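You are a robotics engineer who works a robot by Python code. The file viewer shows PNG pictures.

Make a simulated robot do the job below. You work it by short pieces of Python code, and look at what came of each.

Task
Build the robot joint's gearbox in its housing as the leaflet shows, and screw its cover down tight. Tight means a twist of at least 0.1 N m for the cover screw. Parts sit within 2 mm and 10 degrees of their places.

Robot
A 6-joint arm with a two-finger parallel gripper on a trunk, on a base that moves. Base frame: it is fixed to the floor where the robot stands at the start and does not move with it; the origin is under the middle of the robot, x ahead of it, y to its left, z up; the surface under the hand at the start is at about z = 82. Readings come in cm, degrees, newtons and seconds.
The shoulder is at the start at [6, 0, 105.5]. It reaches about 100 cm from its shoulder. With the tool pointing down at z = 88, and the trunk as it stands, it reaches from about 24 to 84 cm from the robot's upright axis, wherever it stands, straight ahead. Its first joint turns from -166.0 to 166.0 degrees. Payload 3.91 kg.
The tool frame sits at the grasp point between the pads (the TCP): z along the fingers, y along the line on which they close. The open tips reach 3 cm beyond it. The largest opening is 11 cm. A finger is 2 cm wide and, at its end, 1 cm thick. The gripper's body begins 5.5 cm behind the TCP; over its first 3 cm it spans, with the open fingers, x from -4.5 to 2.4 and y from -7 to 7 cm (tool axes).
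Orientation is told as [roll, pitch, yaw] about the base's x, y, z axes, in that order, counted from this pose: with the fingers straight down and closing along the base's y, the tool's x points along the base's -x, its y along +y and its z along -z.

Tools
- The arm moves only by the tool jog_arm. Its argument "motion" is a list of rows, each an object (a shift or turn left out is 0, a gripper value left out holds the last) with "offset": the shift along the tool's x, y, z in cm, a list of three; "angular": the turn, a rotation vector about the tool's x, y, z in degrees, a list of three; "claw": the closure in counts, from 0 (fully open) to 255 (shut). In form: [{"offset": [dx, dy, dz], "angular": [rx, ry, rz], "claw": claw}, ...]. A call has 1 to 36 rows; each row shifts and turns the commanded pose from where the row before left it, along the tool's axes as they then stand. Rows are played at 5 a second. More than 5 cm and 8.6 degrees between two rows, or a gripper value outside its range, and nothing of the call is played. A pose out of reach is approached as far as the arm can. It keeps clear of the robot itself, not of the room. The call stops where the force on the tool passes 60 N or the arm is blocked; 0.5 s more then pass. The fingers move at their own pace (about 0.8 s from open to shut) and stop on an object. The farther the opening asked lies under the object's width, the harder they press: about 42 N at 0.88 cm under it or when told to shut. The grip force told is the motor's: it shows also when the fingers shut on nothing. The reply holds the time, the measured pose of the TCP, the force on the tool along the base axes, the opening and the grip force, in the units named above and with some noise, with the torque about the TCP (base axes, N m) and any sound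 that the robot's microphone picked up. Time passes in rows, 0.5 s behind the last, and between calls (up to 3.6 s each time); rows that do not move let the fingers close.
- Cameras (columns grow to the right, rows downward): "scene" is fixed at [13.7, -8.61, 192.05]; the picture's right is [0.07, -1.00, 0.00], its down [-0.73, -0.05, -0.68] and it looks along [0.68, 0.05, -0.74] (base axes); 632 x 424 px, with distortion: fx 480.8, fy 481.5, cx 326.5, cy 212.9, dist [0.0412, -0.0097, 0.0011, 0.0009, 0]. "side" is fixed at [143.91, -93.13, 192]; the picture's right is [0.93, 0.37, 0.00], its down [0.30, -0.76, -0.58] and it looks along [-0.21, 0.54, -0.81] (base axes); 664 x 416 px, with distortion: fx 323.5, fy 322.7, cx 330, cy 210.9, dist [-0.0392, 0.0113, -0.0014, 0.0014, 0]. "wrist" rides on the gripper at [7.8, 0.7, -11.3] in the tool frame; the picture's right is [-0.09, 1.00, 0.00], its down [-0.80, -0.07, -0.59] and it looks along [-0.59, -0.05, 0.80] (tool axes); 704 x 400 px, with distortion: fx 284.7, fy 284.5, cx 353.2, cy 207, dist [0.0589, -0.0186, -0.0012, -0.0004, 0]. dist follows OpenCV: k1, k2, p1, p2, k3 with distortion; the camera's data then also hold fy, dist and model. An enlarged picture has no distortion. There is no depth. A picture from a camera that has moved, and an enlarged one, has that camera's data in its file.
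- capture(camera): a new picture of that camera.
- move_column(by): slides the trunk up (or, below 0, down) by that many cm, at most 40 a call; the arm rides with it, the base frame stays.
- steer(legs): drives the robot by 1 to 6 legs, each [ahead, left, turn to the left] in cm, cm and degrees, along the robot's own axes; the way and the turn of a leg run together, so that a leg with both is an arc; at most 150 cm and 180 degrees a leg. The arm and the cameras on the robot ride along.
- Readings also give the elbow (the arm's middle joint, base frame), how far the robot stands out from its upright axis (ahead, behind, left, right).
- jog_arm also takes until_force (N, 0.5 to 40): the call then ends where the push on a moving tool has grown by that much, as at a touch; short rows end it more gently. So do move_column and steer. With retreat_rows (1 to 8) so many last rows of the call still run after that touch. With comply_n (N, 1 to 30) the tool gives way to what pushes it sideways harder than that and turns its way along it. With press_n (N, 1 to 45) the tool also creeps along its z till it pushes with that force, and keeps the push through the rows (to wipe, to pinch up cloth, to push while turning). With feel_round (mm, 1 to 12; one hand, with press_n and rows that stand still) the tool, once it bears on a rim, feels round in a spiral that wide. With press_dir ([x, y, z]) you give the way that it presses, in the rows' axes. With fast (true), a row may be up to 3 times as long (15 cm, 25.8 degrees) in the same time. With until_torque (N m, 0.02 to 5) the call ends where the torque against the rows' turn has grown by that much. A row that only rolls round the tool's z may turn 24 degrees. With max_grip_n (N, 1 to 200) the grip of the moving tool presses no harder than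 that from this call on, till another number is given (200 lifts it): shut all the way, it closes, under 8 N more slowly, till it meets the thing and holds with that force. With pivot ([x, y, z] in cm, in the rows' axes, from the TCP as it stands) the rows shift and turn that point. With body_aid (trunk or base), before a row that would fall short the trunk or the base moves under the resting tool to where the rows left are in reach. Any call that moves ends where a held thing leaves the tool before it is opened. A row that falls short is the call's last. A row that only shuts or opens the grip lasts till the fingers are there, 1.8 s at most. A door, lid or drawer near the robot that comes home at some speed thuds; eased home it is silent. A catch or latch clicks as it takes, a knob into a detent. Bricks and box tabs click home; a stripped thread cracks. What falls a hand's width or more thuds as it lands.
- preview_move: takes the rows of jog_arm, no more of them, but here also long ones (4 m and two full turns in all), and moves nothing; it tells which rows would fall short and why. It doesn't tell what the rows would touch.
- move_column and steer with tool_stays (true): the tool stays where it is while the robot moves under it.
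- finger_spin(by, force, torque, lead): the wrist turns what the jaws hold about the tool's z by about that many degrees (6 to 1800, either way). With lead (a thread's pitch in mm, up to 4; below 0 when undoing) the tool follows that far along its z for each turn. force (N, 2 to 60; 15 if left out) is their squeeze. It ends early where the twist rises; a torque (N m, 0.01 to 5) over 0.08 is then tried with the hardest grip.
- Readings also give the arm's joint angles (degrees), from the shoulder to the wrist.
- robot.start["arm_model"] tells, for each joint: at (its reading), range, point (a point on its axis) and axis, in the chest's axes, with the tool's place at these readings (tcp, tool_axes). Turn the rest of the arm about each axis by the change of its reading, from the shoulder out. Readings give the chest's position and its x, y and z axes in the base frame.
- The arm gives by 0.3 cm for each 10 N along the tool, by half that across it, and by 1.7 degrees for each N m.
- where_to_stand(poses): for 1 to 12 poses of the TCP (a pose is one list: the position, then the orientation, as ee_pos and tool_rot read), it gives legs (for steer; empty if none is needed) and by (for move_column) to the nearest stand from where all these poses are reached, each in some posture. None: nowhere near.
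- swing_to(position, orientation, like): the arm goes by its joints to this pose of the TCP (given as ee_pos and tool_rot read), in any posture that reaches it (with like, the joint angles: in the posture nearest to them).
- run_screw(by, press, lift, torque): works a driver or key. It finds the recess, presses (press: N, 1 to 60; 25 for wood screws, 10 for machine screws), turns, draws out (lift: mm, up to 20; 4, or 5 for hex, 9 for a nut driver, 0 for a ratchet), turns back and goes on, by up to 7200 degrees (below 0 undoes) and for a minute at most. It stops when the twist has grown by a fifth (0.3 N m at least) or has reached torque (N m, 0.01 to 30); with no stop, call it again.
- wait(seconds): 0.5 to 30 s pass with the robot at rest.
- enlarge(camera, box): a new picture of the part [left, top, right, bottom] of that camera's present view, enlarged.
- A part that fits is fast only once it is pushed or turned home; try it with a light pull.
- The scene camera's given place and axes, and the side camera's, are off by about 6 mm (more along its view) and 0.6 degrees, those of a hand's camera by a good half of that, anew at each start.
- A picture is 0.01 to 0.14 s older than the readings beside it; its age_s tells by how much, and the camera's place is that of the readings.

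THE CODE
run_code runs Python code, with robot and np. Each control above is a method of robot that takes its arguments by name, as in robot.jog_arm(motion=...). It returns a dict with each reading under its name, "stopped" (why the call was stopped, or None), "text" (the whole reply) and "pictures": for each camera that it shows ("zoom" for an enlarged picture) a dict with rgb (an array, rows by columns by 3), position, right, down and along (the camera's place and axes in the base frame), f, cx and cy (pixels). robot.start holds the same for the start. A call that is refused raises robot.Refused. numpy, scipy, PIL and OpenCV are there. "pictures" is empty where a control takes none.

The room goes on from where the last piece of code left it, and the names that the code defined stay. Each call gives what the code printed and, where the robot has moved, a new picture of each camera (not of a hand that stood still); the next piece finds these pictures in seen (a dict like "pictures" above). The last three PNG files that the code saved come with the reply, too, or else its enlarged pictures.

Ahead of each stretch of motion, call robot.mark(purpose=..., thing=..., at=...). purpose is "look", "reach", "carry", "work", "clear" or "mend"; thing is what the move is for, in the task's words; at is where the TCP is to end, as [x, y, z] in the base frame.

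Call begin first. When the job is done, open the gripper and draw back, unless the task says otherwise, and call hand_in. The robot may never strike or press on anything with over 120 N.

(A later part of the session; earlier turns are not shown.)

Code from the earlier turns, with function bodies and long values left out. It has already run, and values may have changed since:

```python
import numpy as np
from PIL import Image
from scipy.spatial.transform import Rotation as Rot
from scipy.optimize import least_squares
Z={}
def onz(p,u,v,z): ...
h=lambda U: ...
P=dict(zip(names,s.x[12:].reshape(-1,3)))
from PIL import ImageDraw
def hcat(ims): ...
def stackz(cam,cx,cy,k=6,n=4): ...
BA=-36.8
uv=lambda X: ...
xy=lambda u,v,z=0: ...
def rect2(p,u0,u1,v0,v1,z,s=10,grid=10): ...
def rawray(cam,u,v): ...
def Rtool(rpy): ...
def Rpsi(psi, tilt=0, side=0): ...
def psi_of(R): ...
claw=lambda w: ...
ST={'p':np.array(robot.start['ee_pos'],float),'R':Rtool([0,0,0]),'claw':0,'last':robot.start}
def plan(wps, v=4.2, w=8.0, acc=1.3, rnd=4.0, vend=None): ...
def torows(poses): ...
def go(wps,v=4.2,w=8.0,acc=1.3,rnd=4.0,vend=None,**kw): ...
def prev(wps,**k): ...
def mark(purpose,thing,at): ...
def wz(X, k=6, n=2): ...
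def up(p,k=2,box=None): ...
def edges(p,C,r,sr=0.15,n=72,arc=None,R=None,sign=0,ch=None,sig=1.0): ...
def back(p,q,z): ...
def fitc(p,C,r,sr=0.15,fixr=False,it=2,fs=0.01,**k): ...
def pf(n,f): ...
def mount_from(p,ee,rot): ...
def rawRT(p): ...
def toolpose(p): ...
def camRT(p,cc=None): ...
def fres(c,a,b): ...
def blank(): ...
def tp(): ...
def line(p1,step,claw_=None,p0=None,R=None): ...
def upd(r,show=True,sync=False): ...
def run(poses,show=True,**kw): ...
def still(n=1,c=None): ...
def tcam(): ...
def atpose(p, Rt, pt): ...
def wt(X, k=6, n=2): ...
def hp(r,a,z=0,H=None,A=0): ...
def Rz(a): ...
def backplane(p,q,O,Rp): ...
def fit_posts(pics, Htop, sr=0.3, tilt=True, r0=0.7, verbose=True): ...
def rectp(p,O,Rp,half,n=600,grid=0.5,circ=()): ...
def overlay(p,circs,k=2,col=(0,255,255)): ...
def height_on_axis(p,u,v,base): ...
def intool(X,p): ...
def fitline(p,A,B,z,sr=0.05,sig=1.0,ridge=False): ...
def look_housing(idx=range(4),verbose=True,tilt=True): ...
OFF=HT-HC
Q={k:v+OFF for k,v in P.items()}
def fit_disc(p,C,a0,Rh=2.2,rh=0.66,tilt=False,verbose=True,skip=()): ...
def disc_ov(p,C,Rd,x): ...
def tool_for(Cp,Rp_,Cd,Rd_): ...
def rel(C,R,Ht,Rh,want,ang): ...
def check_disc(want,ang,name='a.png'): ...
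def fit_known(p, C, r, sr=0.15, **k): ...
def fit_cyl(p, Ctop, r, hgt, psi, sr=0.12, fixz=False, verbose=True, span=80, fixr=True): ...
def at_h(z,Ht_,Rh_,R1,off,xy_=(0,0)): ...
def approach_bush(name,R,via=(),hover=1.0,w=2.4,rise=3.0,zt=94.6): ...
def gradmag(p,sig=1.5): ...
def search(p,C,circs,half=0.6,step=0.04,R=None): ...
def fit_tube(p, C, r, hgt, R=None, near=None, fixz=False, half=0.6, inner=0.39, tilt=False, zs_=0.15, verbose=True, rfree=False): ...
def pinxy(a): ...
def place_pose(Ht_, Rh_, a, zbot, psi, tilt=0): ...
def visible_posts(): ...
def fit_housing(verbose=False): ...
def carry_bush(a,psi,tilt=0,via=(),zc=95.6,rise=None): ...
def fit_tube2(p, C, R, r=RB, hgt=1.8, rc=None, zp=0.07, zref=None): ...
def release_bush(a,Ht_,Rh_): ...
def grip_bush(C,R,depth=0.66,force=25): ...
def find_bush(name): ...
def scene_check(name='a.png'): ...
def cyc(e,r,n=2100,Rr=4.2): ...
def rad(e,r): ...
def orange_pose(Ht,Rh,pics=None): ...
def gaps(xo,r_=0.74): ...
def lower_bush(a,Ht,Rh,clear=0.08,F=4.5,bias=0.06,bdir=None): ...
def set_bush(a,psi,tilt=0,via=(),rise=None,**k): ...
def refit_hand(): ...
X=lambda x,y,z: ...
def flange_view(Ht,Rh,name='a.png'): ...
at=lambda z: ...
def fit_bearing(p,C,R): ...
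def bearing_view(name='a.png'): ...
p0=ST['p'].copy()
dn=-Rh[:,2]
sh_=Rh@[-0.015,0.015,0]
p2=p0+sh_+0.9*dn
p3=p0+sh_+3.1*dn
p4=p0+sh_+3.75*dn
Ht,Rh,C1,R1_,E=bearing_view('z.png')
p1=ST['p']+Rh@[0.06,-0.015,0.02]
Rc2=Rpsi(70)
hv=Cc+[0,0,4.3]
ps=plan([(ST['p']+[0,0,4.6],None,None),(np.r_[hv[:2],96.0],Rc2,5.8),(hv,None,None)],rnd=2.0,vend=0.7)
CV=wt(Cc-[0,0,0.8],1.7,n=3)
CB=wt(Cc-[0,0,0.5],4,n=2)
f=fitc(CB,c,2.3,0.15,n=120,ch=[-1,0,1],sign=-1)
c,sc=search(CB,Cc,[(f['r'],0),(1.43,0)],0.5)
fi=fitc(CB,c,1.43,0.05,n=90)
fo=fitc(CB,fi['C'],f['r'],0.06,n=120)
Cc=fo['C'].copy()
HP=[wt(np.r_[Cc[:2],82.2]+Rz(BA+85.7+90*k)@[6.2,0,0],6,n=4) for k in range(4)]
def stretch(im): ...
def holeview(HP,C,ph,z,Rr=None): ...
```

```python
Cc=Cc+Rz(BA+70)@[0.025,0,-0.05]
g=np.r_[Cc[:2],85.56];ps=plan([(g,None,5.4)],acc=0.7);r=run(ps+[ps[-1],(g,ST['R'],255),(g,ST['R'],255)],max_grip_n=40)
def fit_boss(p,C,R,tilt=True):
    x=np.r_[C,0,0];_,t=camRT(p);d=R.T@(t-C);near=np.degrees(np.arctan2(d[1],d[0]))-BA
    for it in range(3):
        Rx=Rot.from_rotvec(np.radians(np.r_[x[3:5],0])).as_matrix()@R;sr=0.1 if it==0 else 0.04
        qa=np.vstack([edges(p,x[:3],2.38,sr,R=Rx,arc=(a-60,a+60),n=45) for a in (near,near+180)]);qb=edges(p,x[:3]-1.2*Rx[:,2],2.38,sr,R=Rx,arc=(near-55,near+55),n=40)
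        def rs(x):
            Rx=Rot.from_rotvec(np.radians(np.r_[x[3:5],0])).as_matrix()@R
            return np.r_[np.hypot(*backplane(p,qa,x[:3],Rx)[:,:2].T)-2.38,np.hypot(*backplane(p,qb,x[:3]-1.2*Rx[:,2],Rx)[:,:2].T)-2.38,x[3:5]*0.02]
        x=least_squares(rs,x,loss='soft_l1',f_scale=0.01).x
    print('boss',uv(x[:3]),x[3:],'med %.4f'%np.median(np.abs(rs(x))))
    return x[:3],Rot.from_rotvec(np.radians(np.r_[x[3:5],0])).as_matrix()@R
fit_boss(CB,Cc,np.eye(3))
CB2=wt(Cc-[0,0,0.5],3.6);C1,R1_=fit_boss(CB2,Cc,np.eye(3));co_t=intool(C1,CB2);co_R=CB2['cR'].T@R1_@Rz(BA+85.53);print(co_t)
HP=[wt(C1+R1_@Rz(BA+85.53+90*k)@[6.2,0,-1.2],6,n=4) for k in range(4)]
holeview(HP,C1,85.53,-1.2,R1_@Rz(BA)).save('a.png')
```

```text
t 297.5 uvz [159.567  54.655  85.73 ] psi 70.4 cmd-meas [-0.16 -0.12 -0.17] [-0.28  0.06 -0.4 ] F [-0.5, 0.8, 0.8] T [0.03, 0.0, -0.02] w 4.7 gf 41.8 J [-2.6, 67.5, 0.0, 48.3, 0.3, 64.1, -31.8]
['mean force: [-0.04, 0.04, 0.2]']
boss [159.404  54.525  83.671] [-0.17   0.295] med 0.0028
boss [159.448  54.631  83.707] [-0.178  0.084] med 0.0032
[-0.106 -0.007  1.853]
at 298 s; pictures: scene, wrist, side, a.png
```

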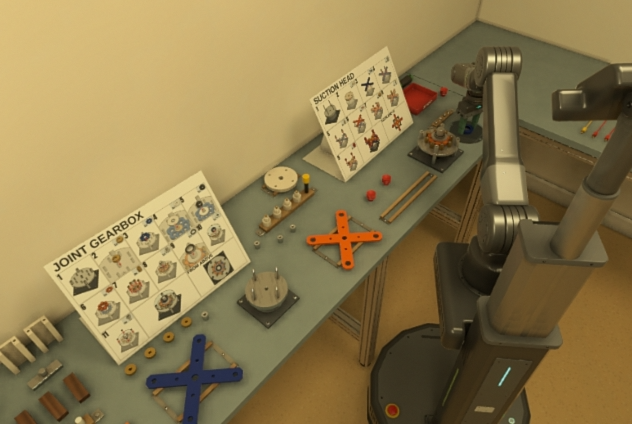

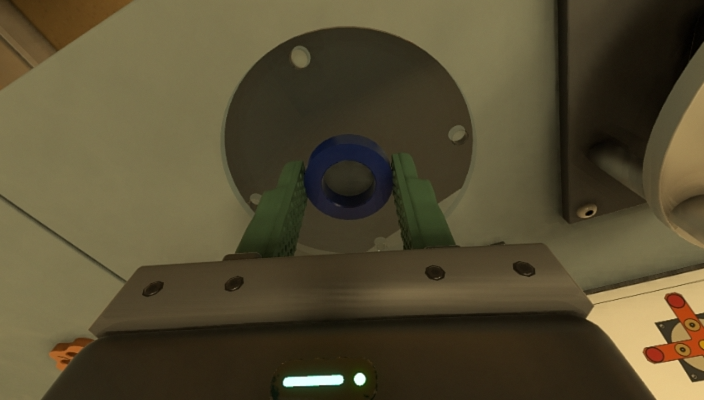

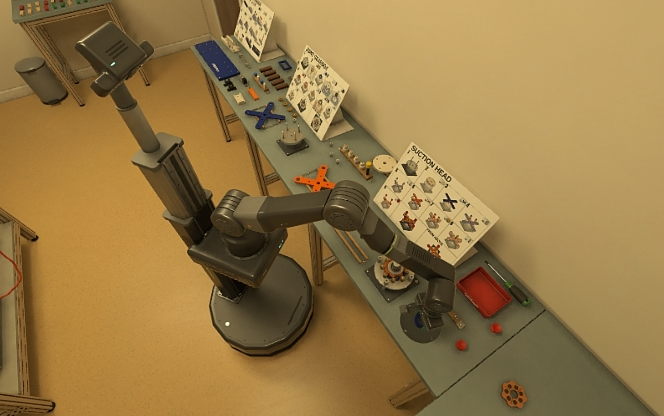

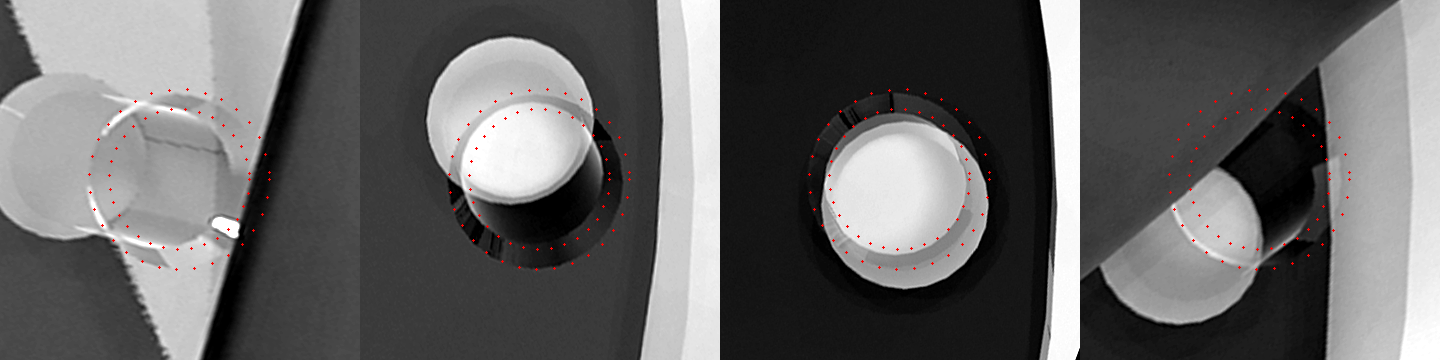

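```python
co_t=np.array([-0.132,-0.009,1.897])
HT=xy(141.19,56.58,90.26);RH=Rot.from_rotvec(np.radians([-0.1,0.3,-0.5])).as_matrix()@Rz(BA)
Cn=ST['p']+ST['R']@co_t;Rn=ST['R']@co_R
p1,R1=tool_for(Cn,Rn,HT+RH@[0,0,1.7+2.55],RH@Rz(112.5));print(psi_of(R1),uv(p1))
mark('carry','cover',p1-[0,0,2.55])
p0=ST['p'].copy()
ps=plan([(np.r_[p0[:2],98.2],None,None),(np.r_[p1[:2],98.2],R1,None),(p1,None,None)],rnd=1.2,vend=0.4,acc=1.0);run(ps+[ps[-1]])
def cover_check(name='a.png'):
    Ht,Rh=fit_housing();C=ST['p']+ST['R']@co_t;Rn=ST['R']@co_R
    rel(C-1.7*Rn[:,2],Rn,Ht,Rh,[0,0,0],112.5)
    U=wt(C-[0,0,1.0],1.9);overlay(U,[(C,2.38,Rn)]+[(C+Rn@Rz(90*k)@[6.2,0,-1.2],0.44,Rn) for k in range(4)]+[(Ht+Rh@[0,0,2.65],1.1,Rh)]).save(name);return Ht,Rh,C,Rn
Ht,Rh,C,Rn=cover_check()
```

```text
96.46929033180646 [141.219  56.47   96.407]
t 301.0 uvz [141.425  56.52   96.6  ] psi 97.0 cmd-meas [-0.21 -0.05 -0.19] [-0.19  0.01 -0.53] F [-0.2, -0.1, -0.9] T [0.0, 0.02, 0.0] w 4.7 gf 42.1 J [-15.9, 44.5, 0.0, 75.8, 0.3, 59.8, -45.3]
housing [141.206  56.546  90.338] rot [-0.107  0.254 -0.514] {0: 72, 1: 66, 2: 72, 3: 59} med 0.0012
off [-0.014  0.035  2.472] rot [-0.022  0.041  0.014]
at 301 s; pictures: scene, wrist, side, a.png
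```

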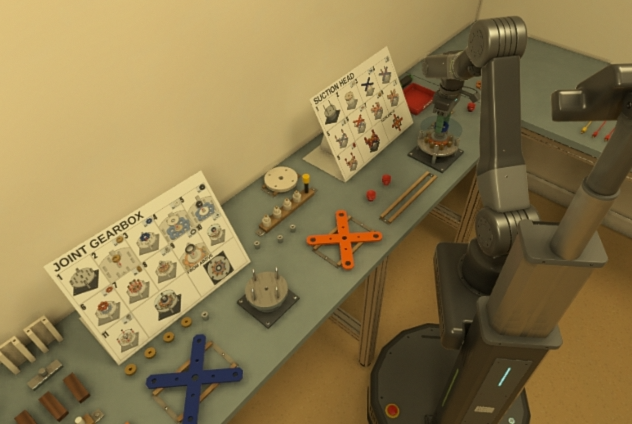

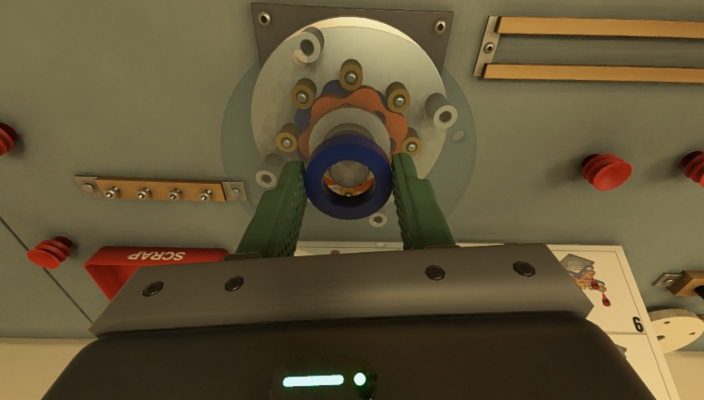

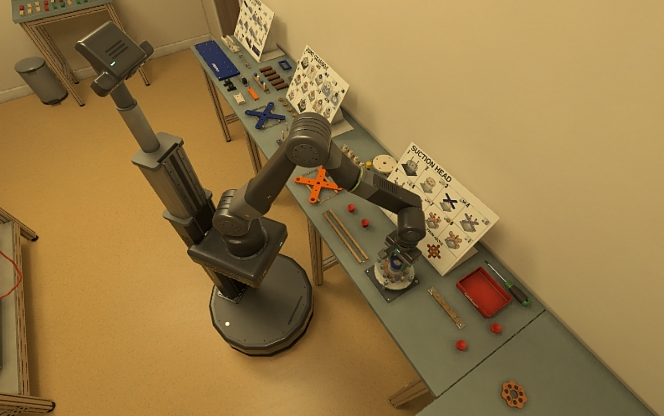

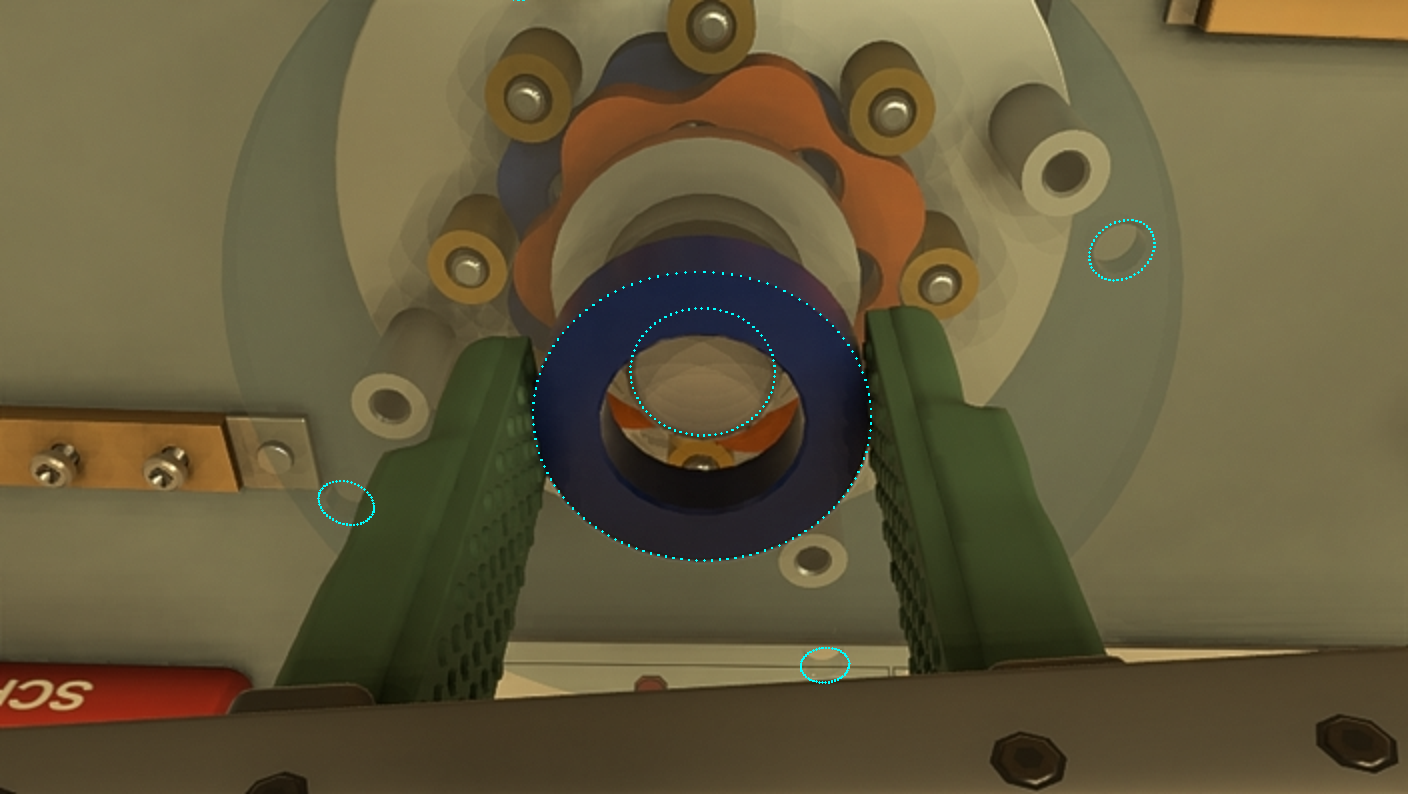

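```python
p0=ST['p'].copy();dn=-Rh[:,2];sh_=Rh@[0.0,-0.025,0]
p1=p0+sh_+0.6*dn;p2=p0+sh_+1.75*dn;p3=p0+sh_+2.9*dn
r=run(line(p1,0.15)+line(p2,0.23,p0=p1)+line(p3,0.08,p0=p2),until_force=8)
Ht,Rh,C,Rn=cover_check('z.png')
HP=[wt(Ht+Rh@Rz(112.5+90*k)@[6.2,0,0.3],6,n=3) for k in range(4)]
holeview(HP,Ht,112.5,0.5,Rh).save('a.png');blank()
```

```text
t 306.1 uvz [141.445  56.459  94.17 ] psi 97.0 cmd-meas [-0.23 -0.02  0.  ] [-0.14  0.1  -0.53] F [0.0, 0.7, -0.2] T [0.07, -0.01, 0.01] w 4.7 gf 42.1 J [-15.9, 46.4, 0.0, 76.9, 0.2, 56.7, -45.3]
["stopped in row 23: the force on the tool changed by as much as was asked; the commanded pose now lies on the row's line, as far along as the tool got"]
housing [141.248  56.579  90.459] rot [-0.105  0.272 -0.738] {0: 40, 1: 66, 2: 58, 3: 57} med 0.0013
off [-0.055 -0.023  0.114] rot [-0.013  0.025  0.238]
at 306 s; pictures: scene, wrist, side, a.png, z.png
```

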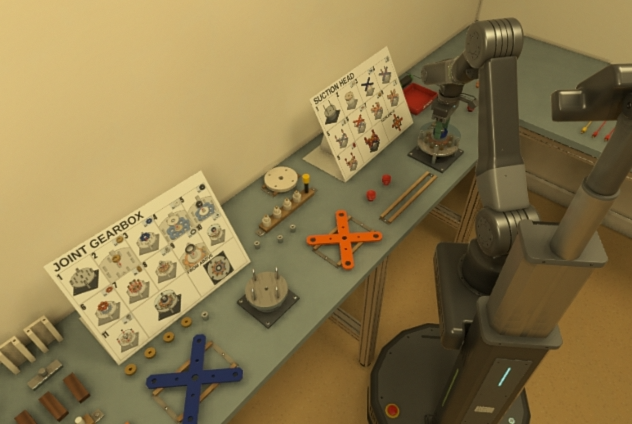

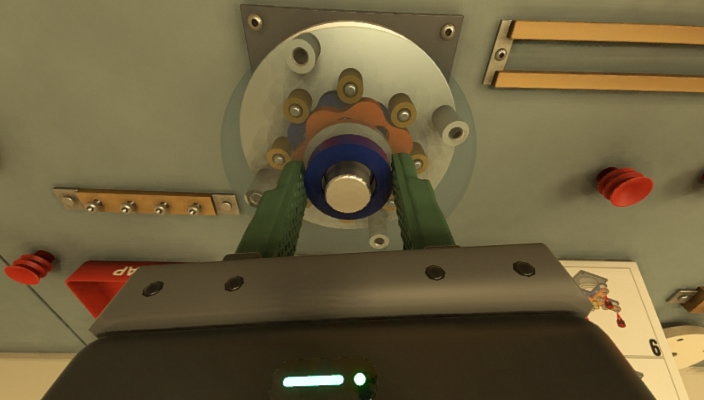

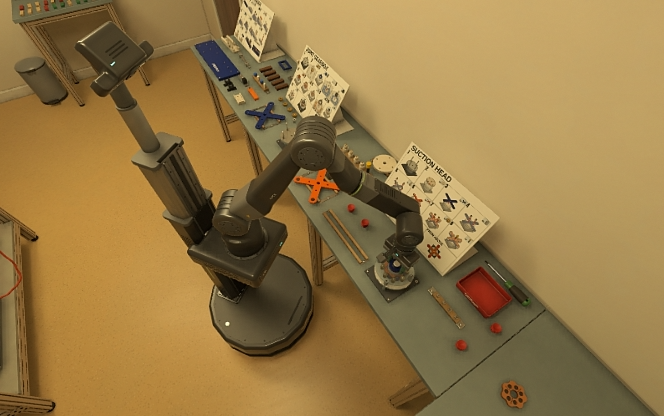

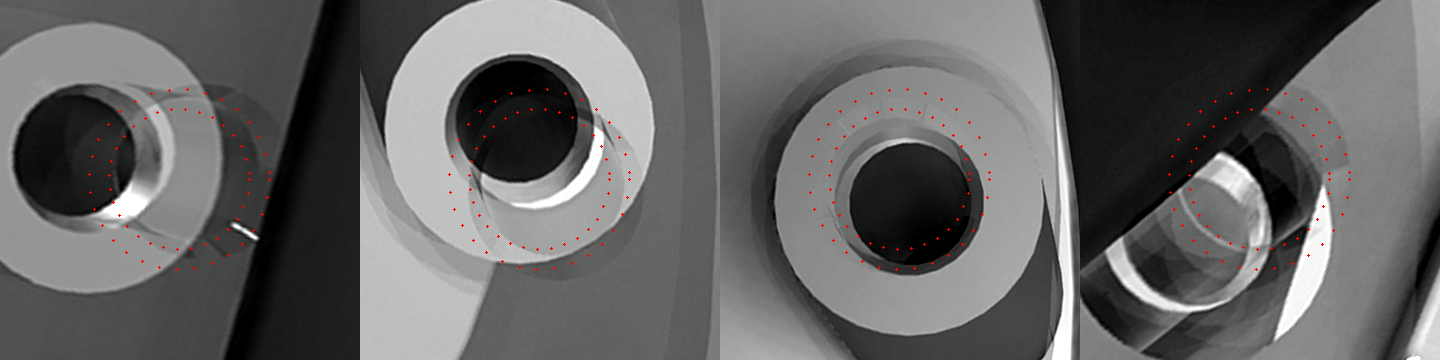

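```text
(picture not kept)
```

```python
mark('clear','cover',ST['p']+[0,0,4])
p1=ST['p']+Rh@[0.02,0.01,0.0];run([(p1,ST['R'],255),(p1,ST['R'],claw(5.5)),(p1,ST['R'],claw(5.5))])
ST['p'][2]-=0.17
for i in range(4): Q['sc%d'%i]=P['sc%d'%i]+OFF+xy(-0.05,-0.2,-0.05)
Rs=Rpsi(60);Cs=Q['sc0'];hv=Cs+[0,0,4.0]
mark('reach','cover screw',Cs+[0,0,2.5])
ps=plan([(ST['p']+[0,0,4.0],None,None),(np.r_[hv[:2],96.0],Rs,2.2),(hv,None,None)],rnd=2.0,vend=0.7);run(ps+[ps[-1]])
SC=wt(Cs-[0,0,0.3],6,n=3);up(SC).save('a.png')
Sh=stackz('side',394,272); up(Sh,2,(180,60,500,340)).save('b.png')
```

```text
t 307.1 uvz [141.253  56.566  94.17 ] psi 97.0 cmd-meas [-0.02 -0.12  0.  ] [-0.05  0.05 -0.53] F [-0.4, 0.4, 0.4] T [-0.01, -0.03, 0.01] w 5.5 gf 0.0 J [-15.9, 46.5, 0.0, 76.8, 0.2, 56.7, -45.2]
['mean force: [0.78, -0.28, 0.75]']
t 309.9 uvz [155.83  65.76  87.41] psi 60.4 cmd-meas [-0.13 -0.29 -0.15] [-0.18 -0.08 -0.4 ] F [-0.4, 0.3, 0.0] T [0.01, -0.01, -0.01] w 2.29 gf 0.0 J [-11.3, 71.4, 0.0, 36.4, 0.1, 72.0, -13.1]
at 310 s; pictures: scene, wrist, side, a.png, b.png
```

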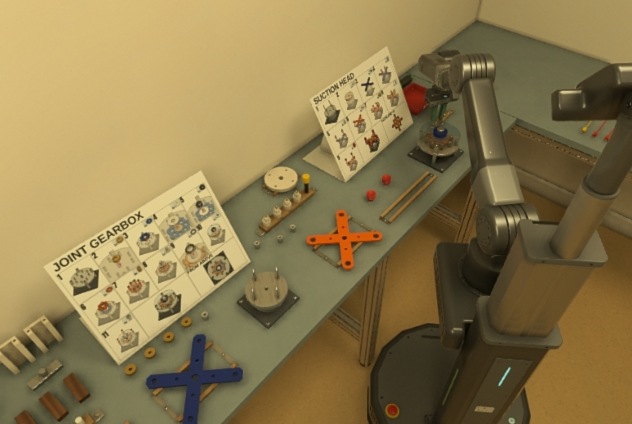

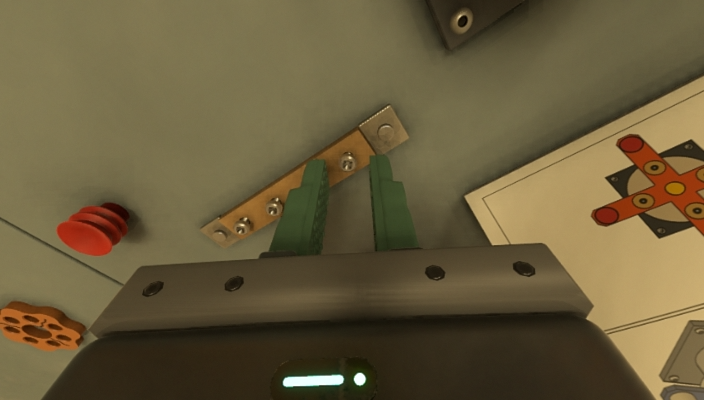

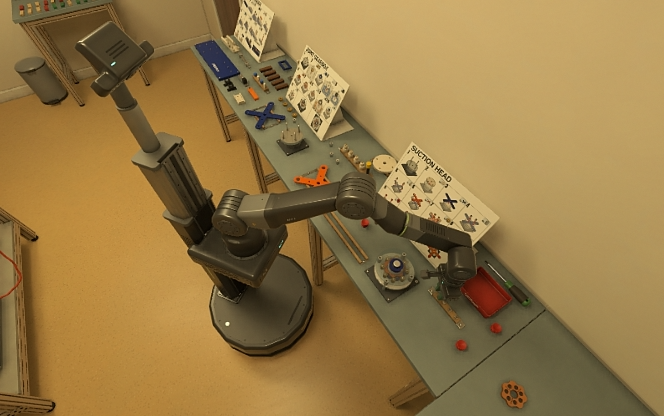

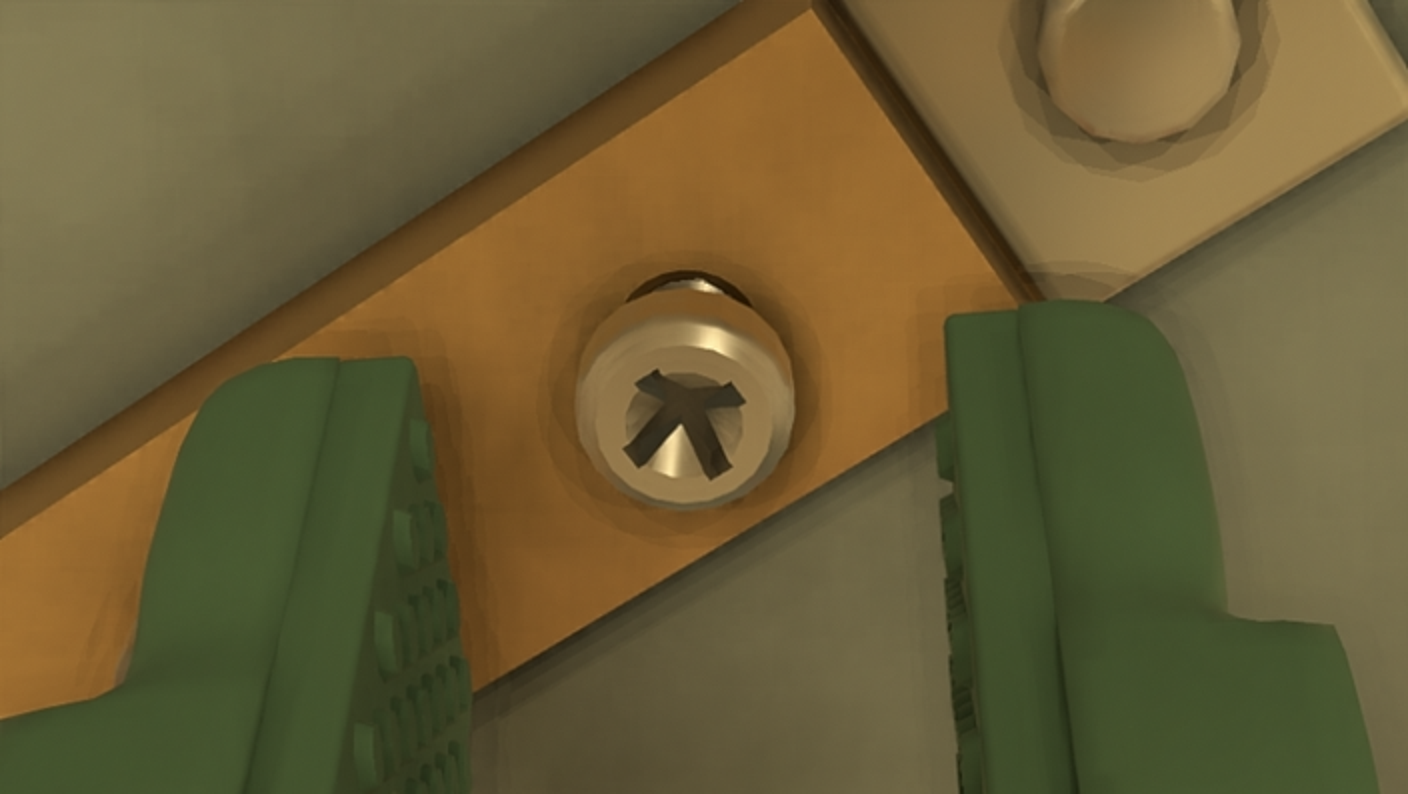

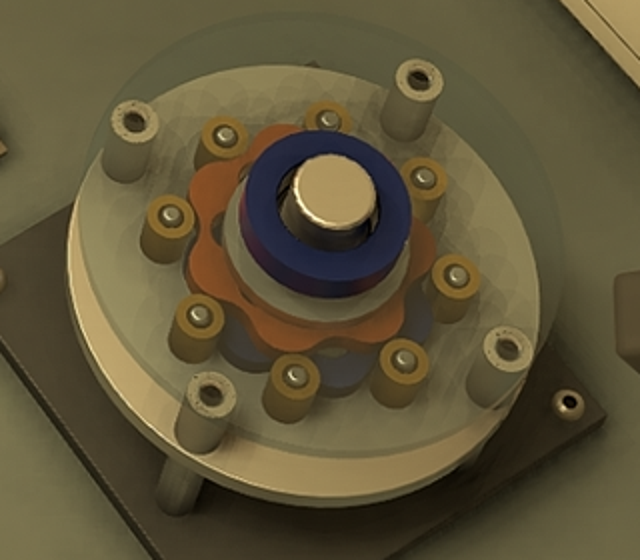

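```python
import inspect
print(ST)
print({k:uv(v) for k,v in Q.items() if k.startswith('sc')})
```

```text
{'p': array([163.891, -40.848,  87.259]), 'R': array([[-0.919, -0.394,  0.   ],
       [-0.394,  0.919,  0.   ],
       [-0.   ,  0.   , -1.   ]]), 'claw': 204.0, 'last': {'stopped': None, 'text': "time_s: 309.9\nee_pos: [164.17, -40.69, 87.41]\ntool_rot: [0.2, 0.0, 23.6]\nft_force: [-0.4, 0.3, 0.0]\ntorque: [0.01, -0.01, -0.01]\nwidth: 2.29\ngripper_force: 0.0\njoint angles: [-11.3, 71.4, 0.0, 36.4, 0.1, 72.0, -13.1]\nelbow: [130.34, -40.07, 123.92]\njoints allow a turn about the tool's z of: [180.0, -160.0]\ntrunk travel left (down, up): [-47.0, 7.0]\nrobot x, y, heading: [86.04, -47.8, -0.8]\nstands out: [82.8, 28.0, 28.0, 28.0]\nchest position: [86.44, -47.42, 105.41]\nchest axes: [[0.9999, -0.0136, -0.0022], [0.0136, 0.9999, -0.0005], [0.0022, 0.0005, 1.0]]", 'time_s': 309.9, 'ee_pos': [164.17, -40.69, 87.41], 'tool_rot': [0.2, 0.0, 23.6], 'ft_force': [-0.4, 0.3, 0.0], 'torque': [0.01, -0.01, -0.01], 'width': 2.29, 'gripper_force': 0.0, 'joint angles': [-11.3, 71.4, 0.0, 36.4, 0.1, 72.0, -13.1], 'elbow': [130.34, -40.07, 123.92], "joints allow a turn about the tool's z of": [180.0, -160.0], 'trunk travel left (down, up)': [-47.0, 7.0], 'robot x, y, heading': [86.04, -47.8, -0.8], 'stands out': [82.8, 28.0, 28.0, 28.0], 'chest position': [86.44, -47.42, 105.41], 'chest axes': [[0.9999, -0.0136, -0.0022], [0.0136, 0.9999, -0.0005], [0.0022, 0.0005, 1.0]], 'pictures': {}}}
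{'sc0': array([155.701,  65.466,  83.259]), 'sc1': array([158.735,  65.462,  83.268]), 'sc2': array([161.721,  65.472,  83.252]), 'sc3': array([164.687,  65.436,  83.283])}
at 310 s; pictures: none, as the robot has not moved
```

```python
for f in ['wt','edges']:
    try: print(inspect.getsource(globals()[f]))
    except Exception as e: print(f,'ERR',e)
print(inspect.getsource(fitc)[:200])
r=robot.capture(camera='wrist'); W=r['pictures']['wrist']
Image.fromarray(W['rgb']).resize((1408,800),Image.LANCZOS).save('w.png')
SC=wt(Q['sc0'],6) if False else SC
up(SC,2).save('sc.png')
r=robot.capture(camera='side'); Image.fromarray(r['pictures']['side']['rgb']).resize((1328,832),Image.LANCZOS).save('s.png')
```

```text
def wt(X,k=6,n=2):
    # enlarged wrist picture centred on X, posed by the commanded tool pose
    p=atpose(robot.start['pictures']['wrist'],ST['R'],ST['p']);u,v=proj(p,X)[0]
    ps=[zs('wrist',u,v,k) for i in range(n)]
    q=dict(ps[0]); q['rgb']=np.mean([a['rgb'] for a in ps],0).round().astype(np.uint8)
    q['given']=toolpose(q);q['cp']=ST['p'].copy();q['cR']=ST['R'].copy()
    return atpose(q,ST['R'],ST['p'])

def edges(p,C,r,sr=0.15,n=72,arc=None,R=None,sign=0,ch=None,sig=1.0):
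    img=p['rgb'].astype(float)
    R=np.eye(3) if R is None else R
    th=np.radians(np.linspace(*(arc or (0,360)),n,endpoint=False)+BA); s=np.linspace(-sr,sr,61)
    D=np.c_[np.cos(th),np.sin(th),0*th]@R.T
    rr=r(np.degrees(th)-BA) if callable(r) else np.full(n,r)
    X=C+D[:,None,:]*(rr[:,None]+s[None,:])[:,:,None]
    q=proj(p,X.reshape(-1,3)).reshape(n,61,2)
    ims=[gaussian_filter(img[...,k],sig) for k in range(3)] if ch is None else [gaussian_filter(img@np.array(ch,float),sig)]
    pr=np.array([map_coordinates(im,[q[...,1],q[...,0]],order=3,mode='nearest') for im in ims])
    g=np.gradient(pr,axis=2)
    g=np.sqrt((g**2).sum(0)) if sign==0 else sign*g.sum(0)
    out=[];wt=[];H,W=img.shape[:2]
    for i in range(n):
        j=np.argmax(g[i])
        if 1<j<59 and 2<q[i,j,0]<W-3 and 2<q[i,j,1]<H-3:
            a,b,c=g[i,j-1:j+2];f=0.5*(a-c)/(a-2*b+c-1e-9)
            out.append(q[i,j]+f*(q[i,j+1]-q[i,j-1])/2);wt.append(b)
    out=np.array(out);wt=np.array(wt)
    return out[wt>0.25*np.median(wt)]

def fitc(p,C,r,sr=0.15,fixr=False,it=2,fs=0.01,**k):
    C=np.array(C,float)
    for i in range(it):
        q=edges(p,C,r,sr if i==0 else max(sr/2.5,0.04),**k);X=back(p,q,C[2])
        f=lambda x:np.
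at 310 s; pictures: w.png, sc.png, s.png
```

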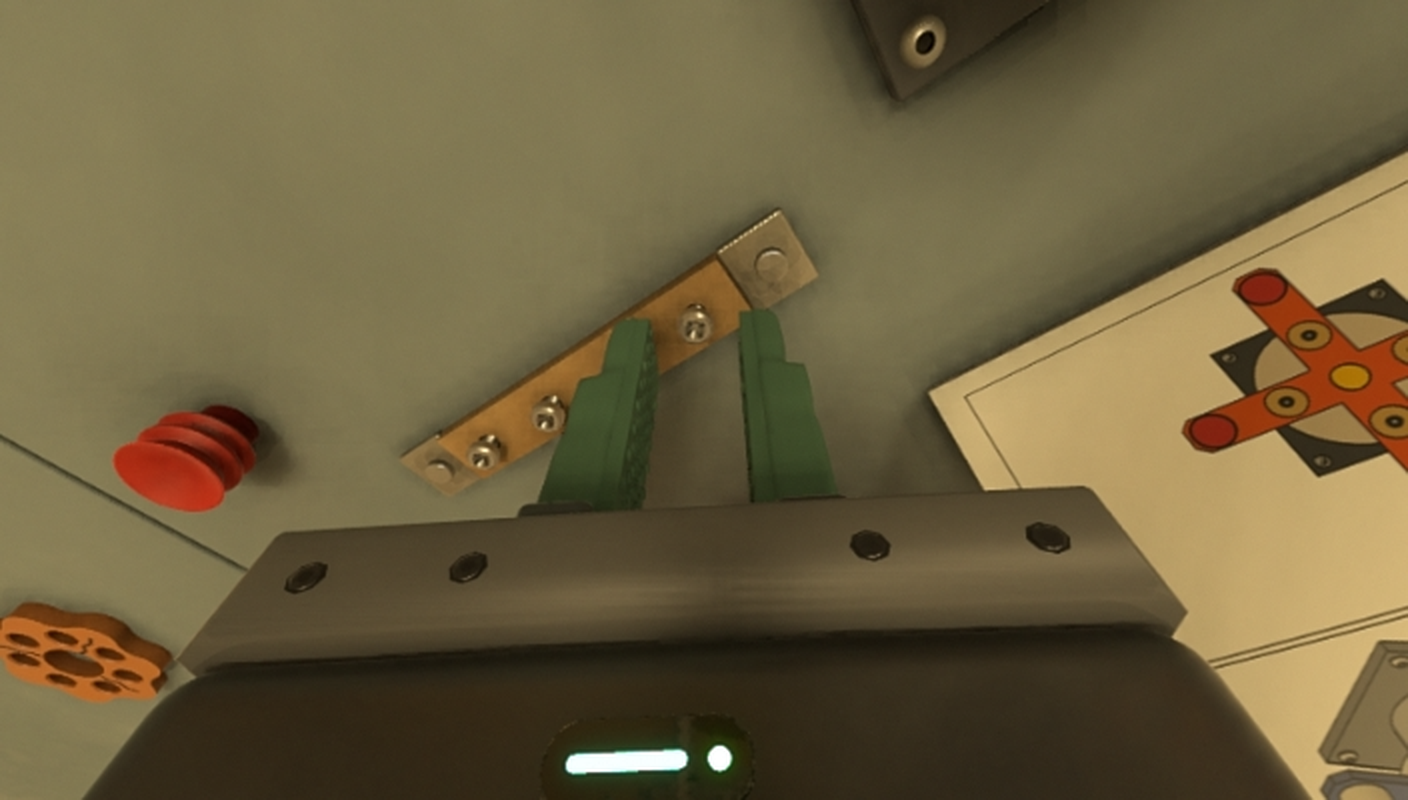

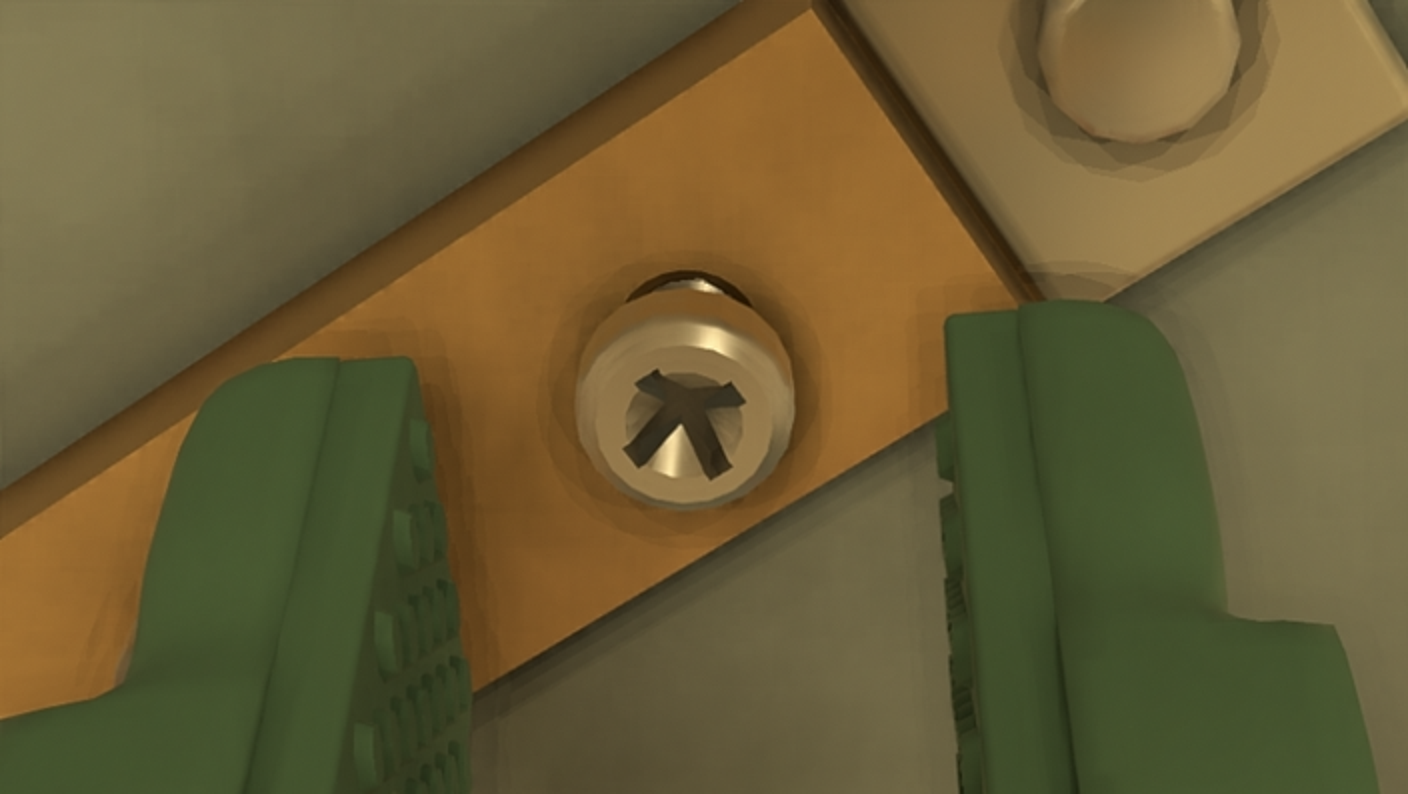

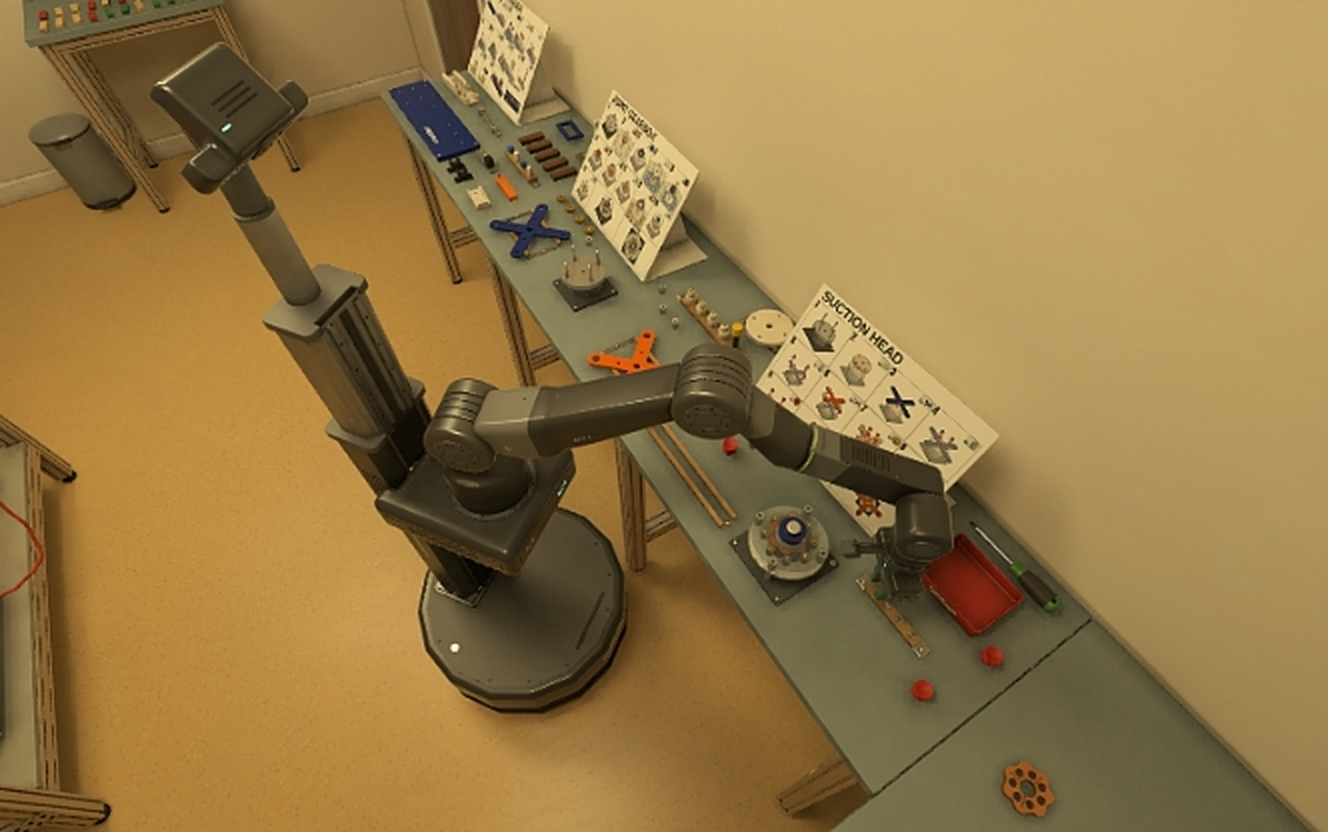

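```python
r=robot.enlarge(camera='side',box=[275,85,355,145]); Image.fromarray(r['pictures']['zoom']['rgb']).resize((1328,996),Image.LANCZOS).save('l1.png')
r=robot.capture(camera='scene'); Image.fromarray(r['pictures']['scene']['rgb']).resize((1264,848),Image.LANCZOS).save('s.png')
import os
print([f for f in os.listdir('.') if f.endswith('.png')])
```

```text
['l1.png', 'leaf.png', 'parts.png', 'a.png', 'c.png', 's.png', 'sc.png', 'w.png', 'z.png', 'b.png']
at 310 s; pictures: l1.png, s.png
```

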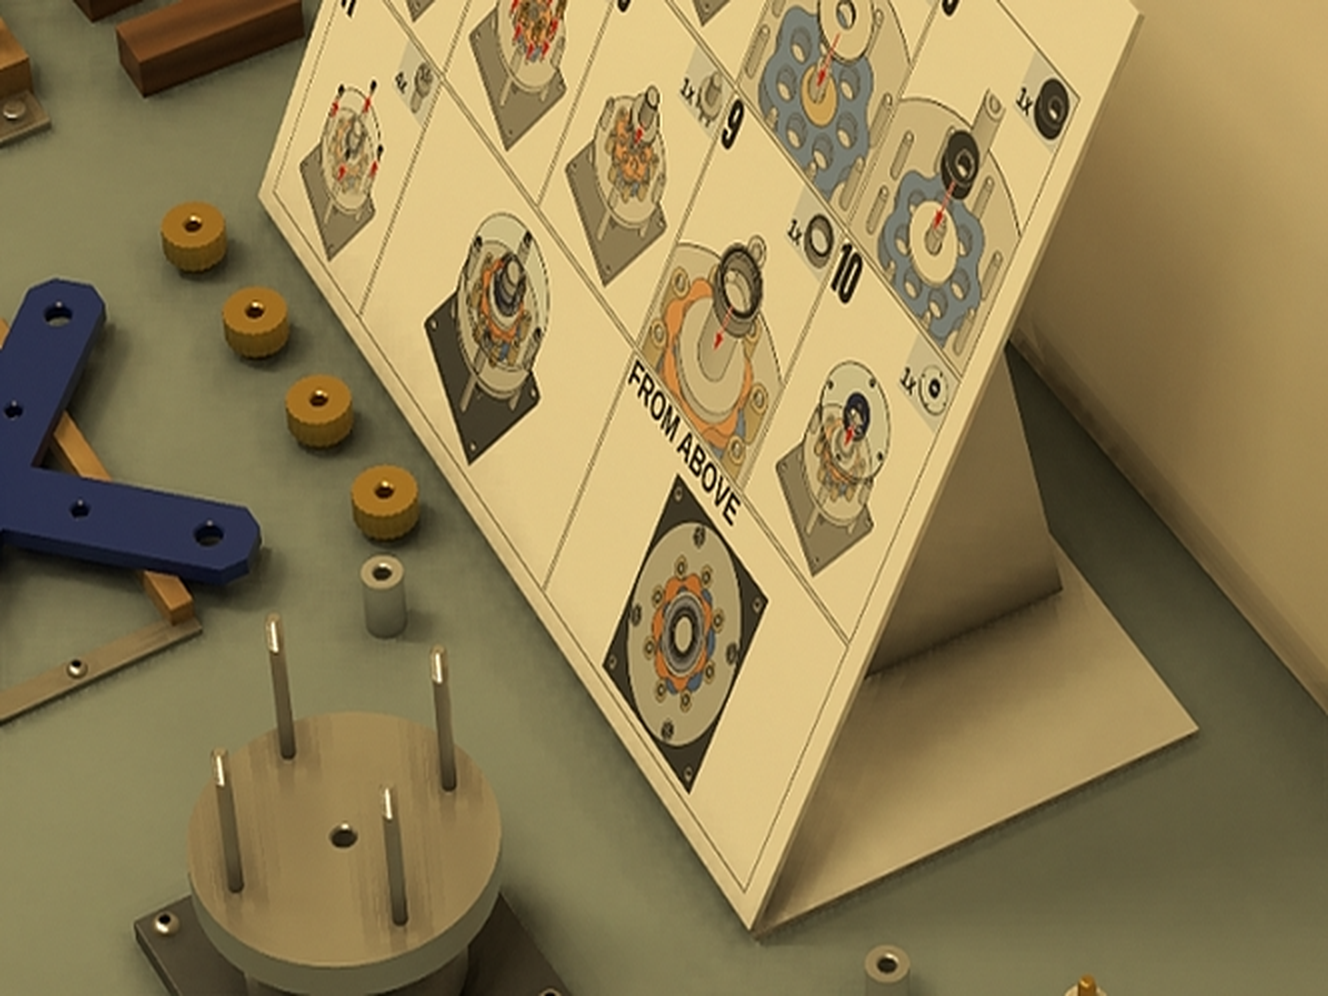

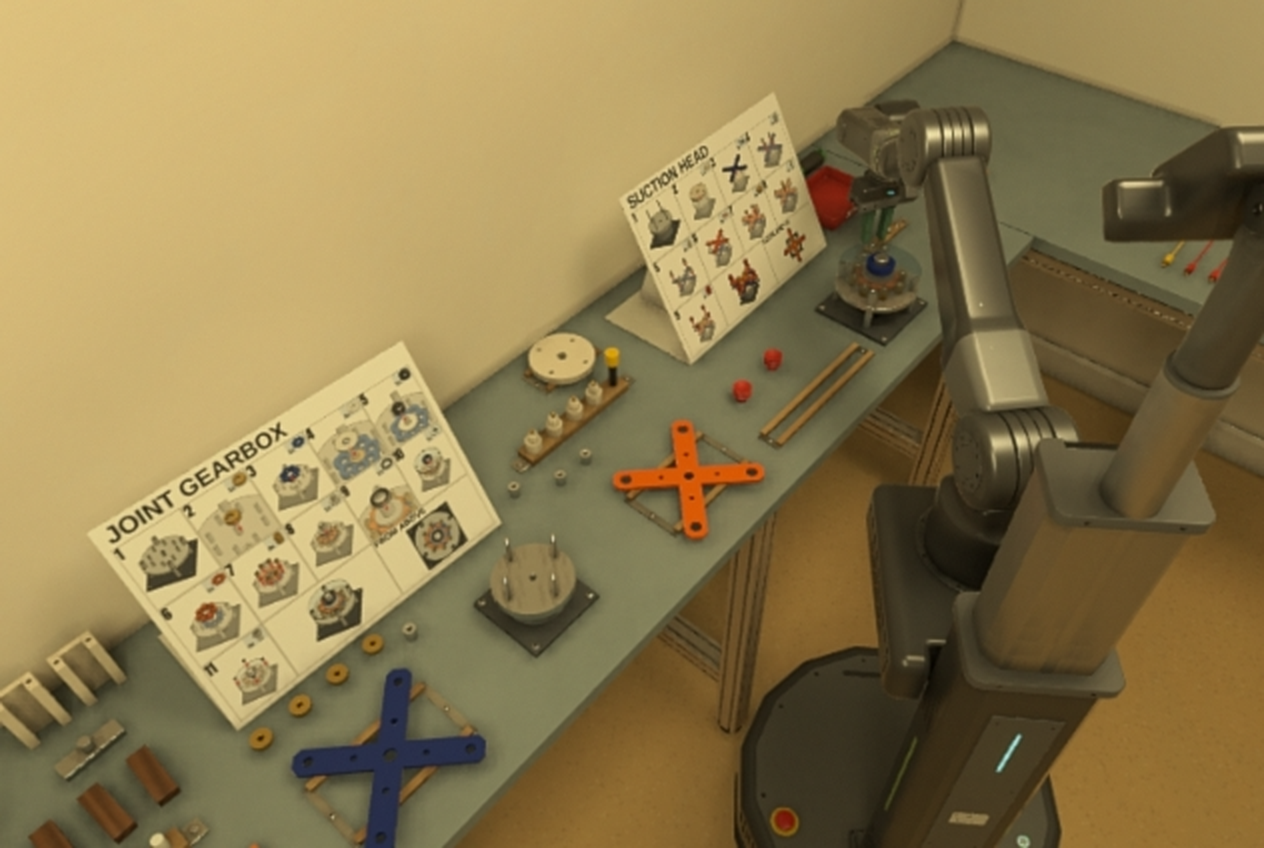

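```python
r=robot.enlarge(camera='scene',box=[95,300,165,365]); Image.fromarray(r['pictures']['zoom']['rgb']).resize((1100,1020),Image.LANCZOS).save('l1.png')
C0=onz(SC,343,205+3,83.26)
print(uv(C0))
c,sc=search(SC,C0,[(0.43,0),(0.55,-0.12)],0.2,0.01);print(uv(c),sc)
f=fitc(SC,c,0.44,0.05,it=2,fs=0.005);pf('top',f)
f2=fitc(SC,c-[0,0,0.12],0.55,0.05,it=2,fs=0.005);pf('side',f2)
overlay(SC,[(f['C'],f['r'],np.eye(3)),(f2['C'],f2['r'],np.eye(3)),(f['C']-[0,0,0.4],0.55,np.eye(3))],4).crop((1000,400,1800,1150)).save('a.png')
print(intool(f['C'],SC))
```

```text
[155.747  65.392  83.26 ]
[155.787  65.422  83.26 ] 1.3187495496744497
top [155.787  65.423  83.26 ] r 0.437 n 53 rms 0.0015
side [155.798  65.437  83.14 ] r 0.534 n 51 rms 0.0053
[-0.005 -0.096  3.999]
at 310 s; pictures: l1.png, a.png
```

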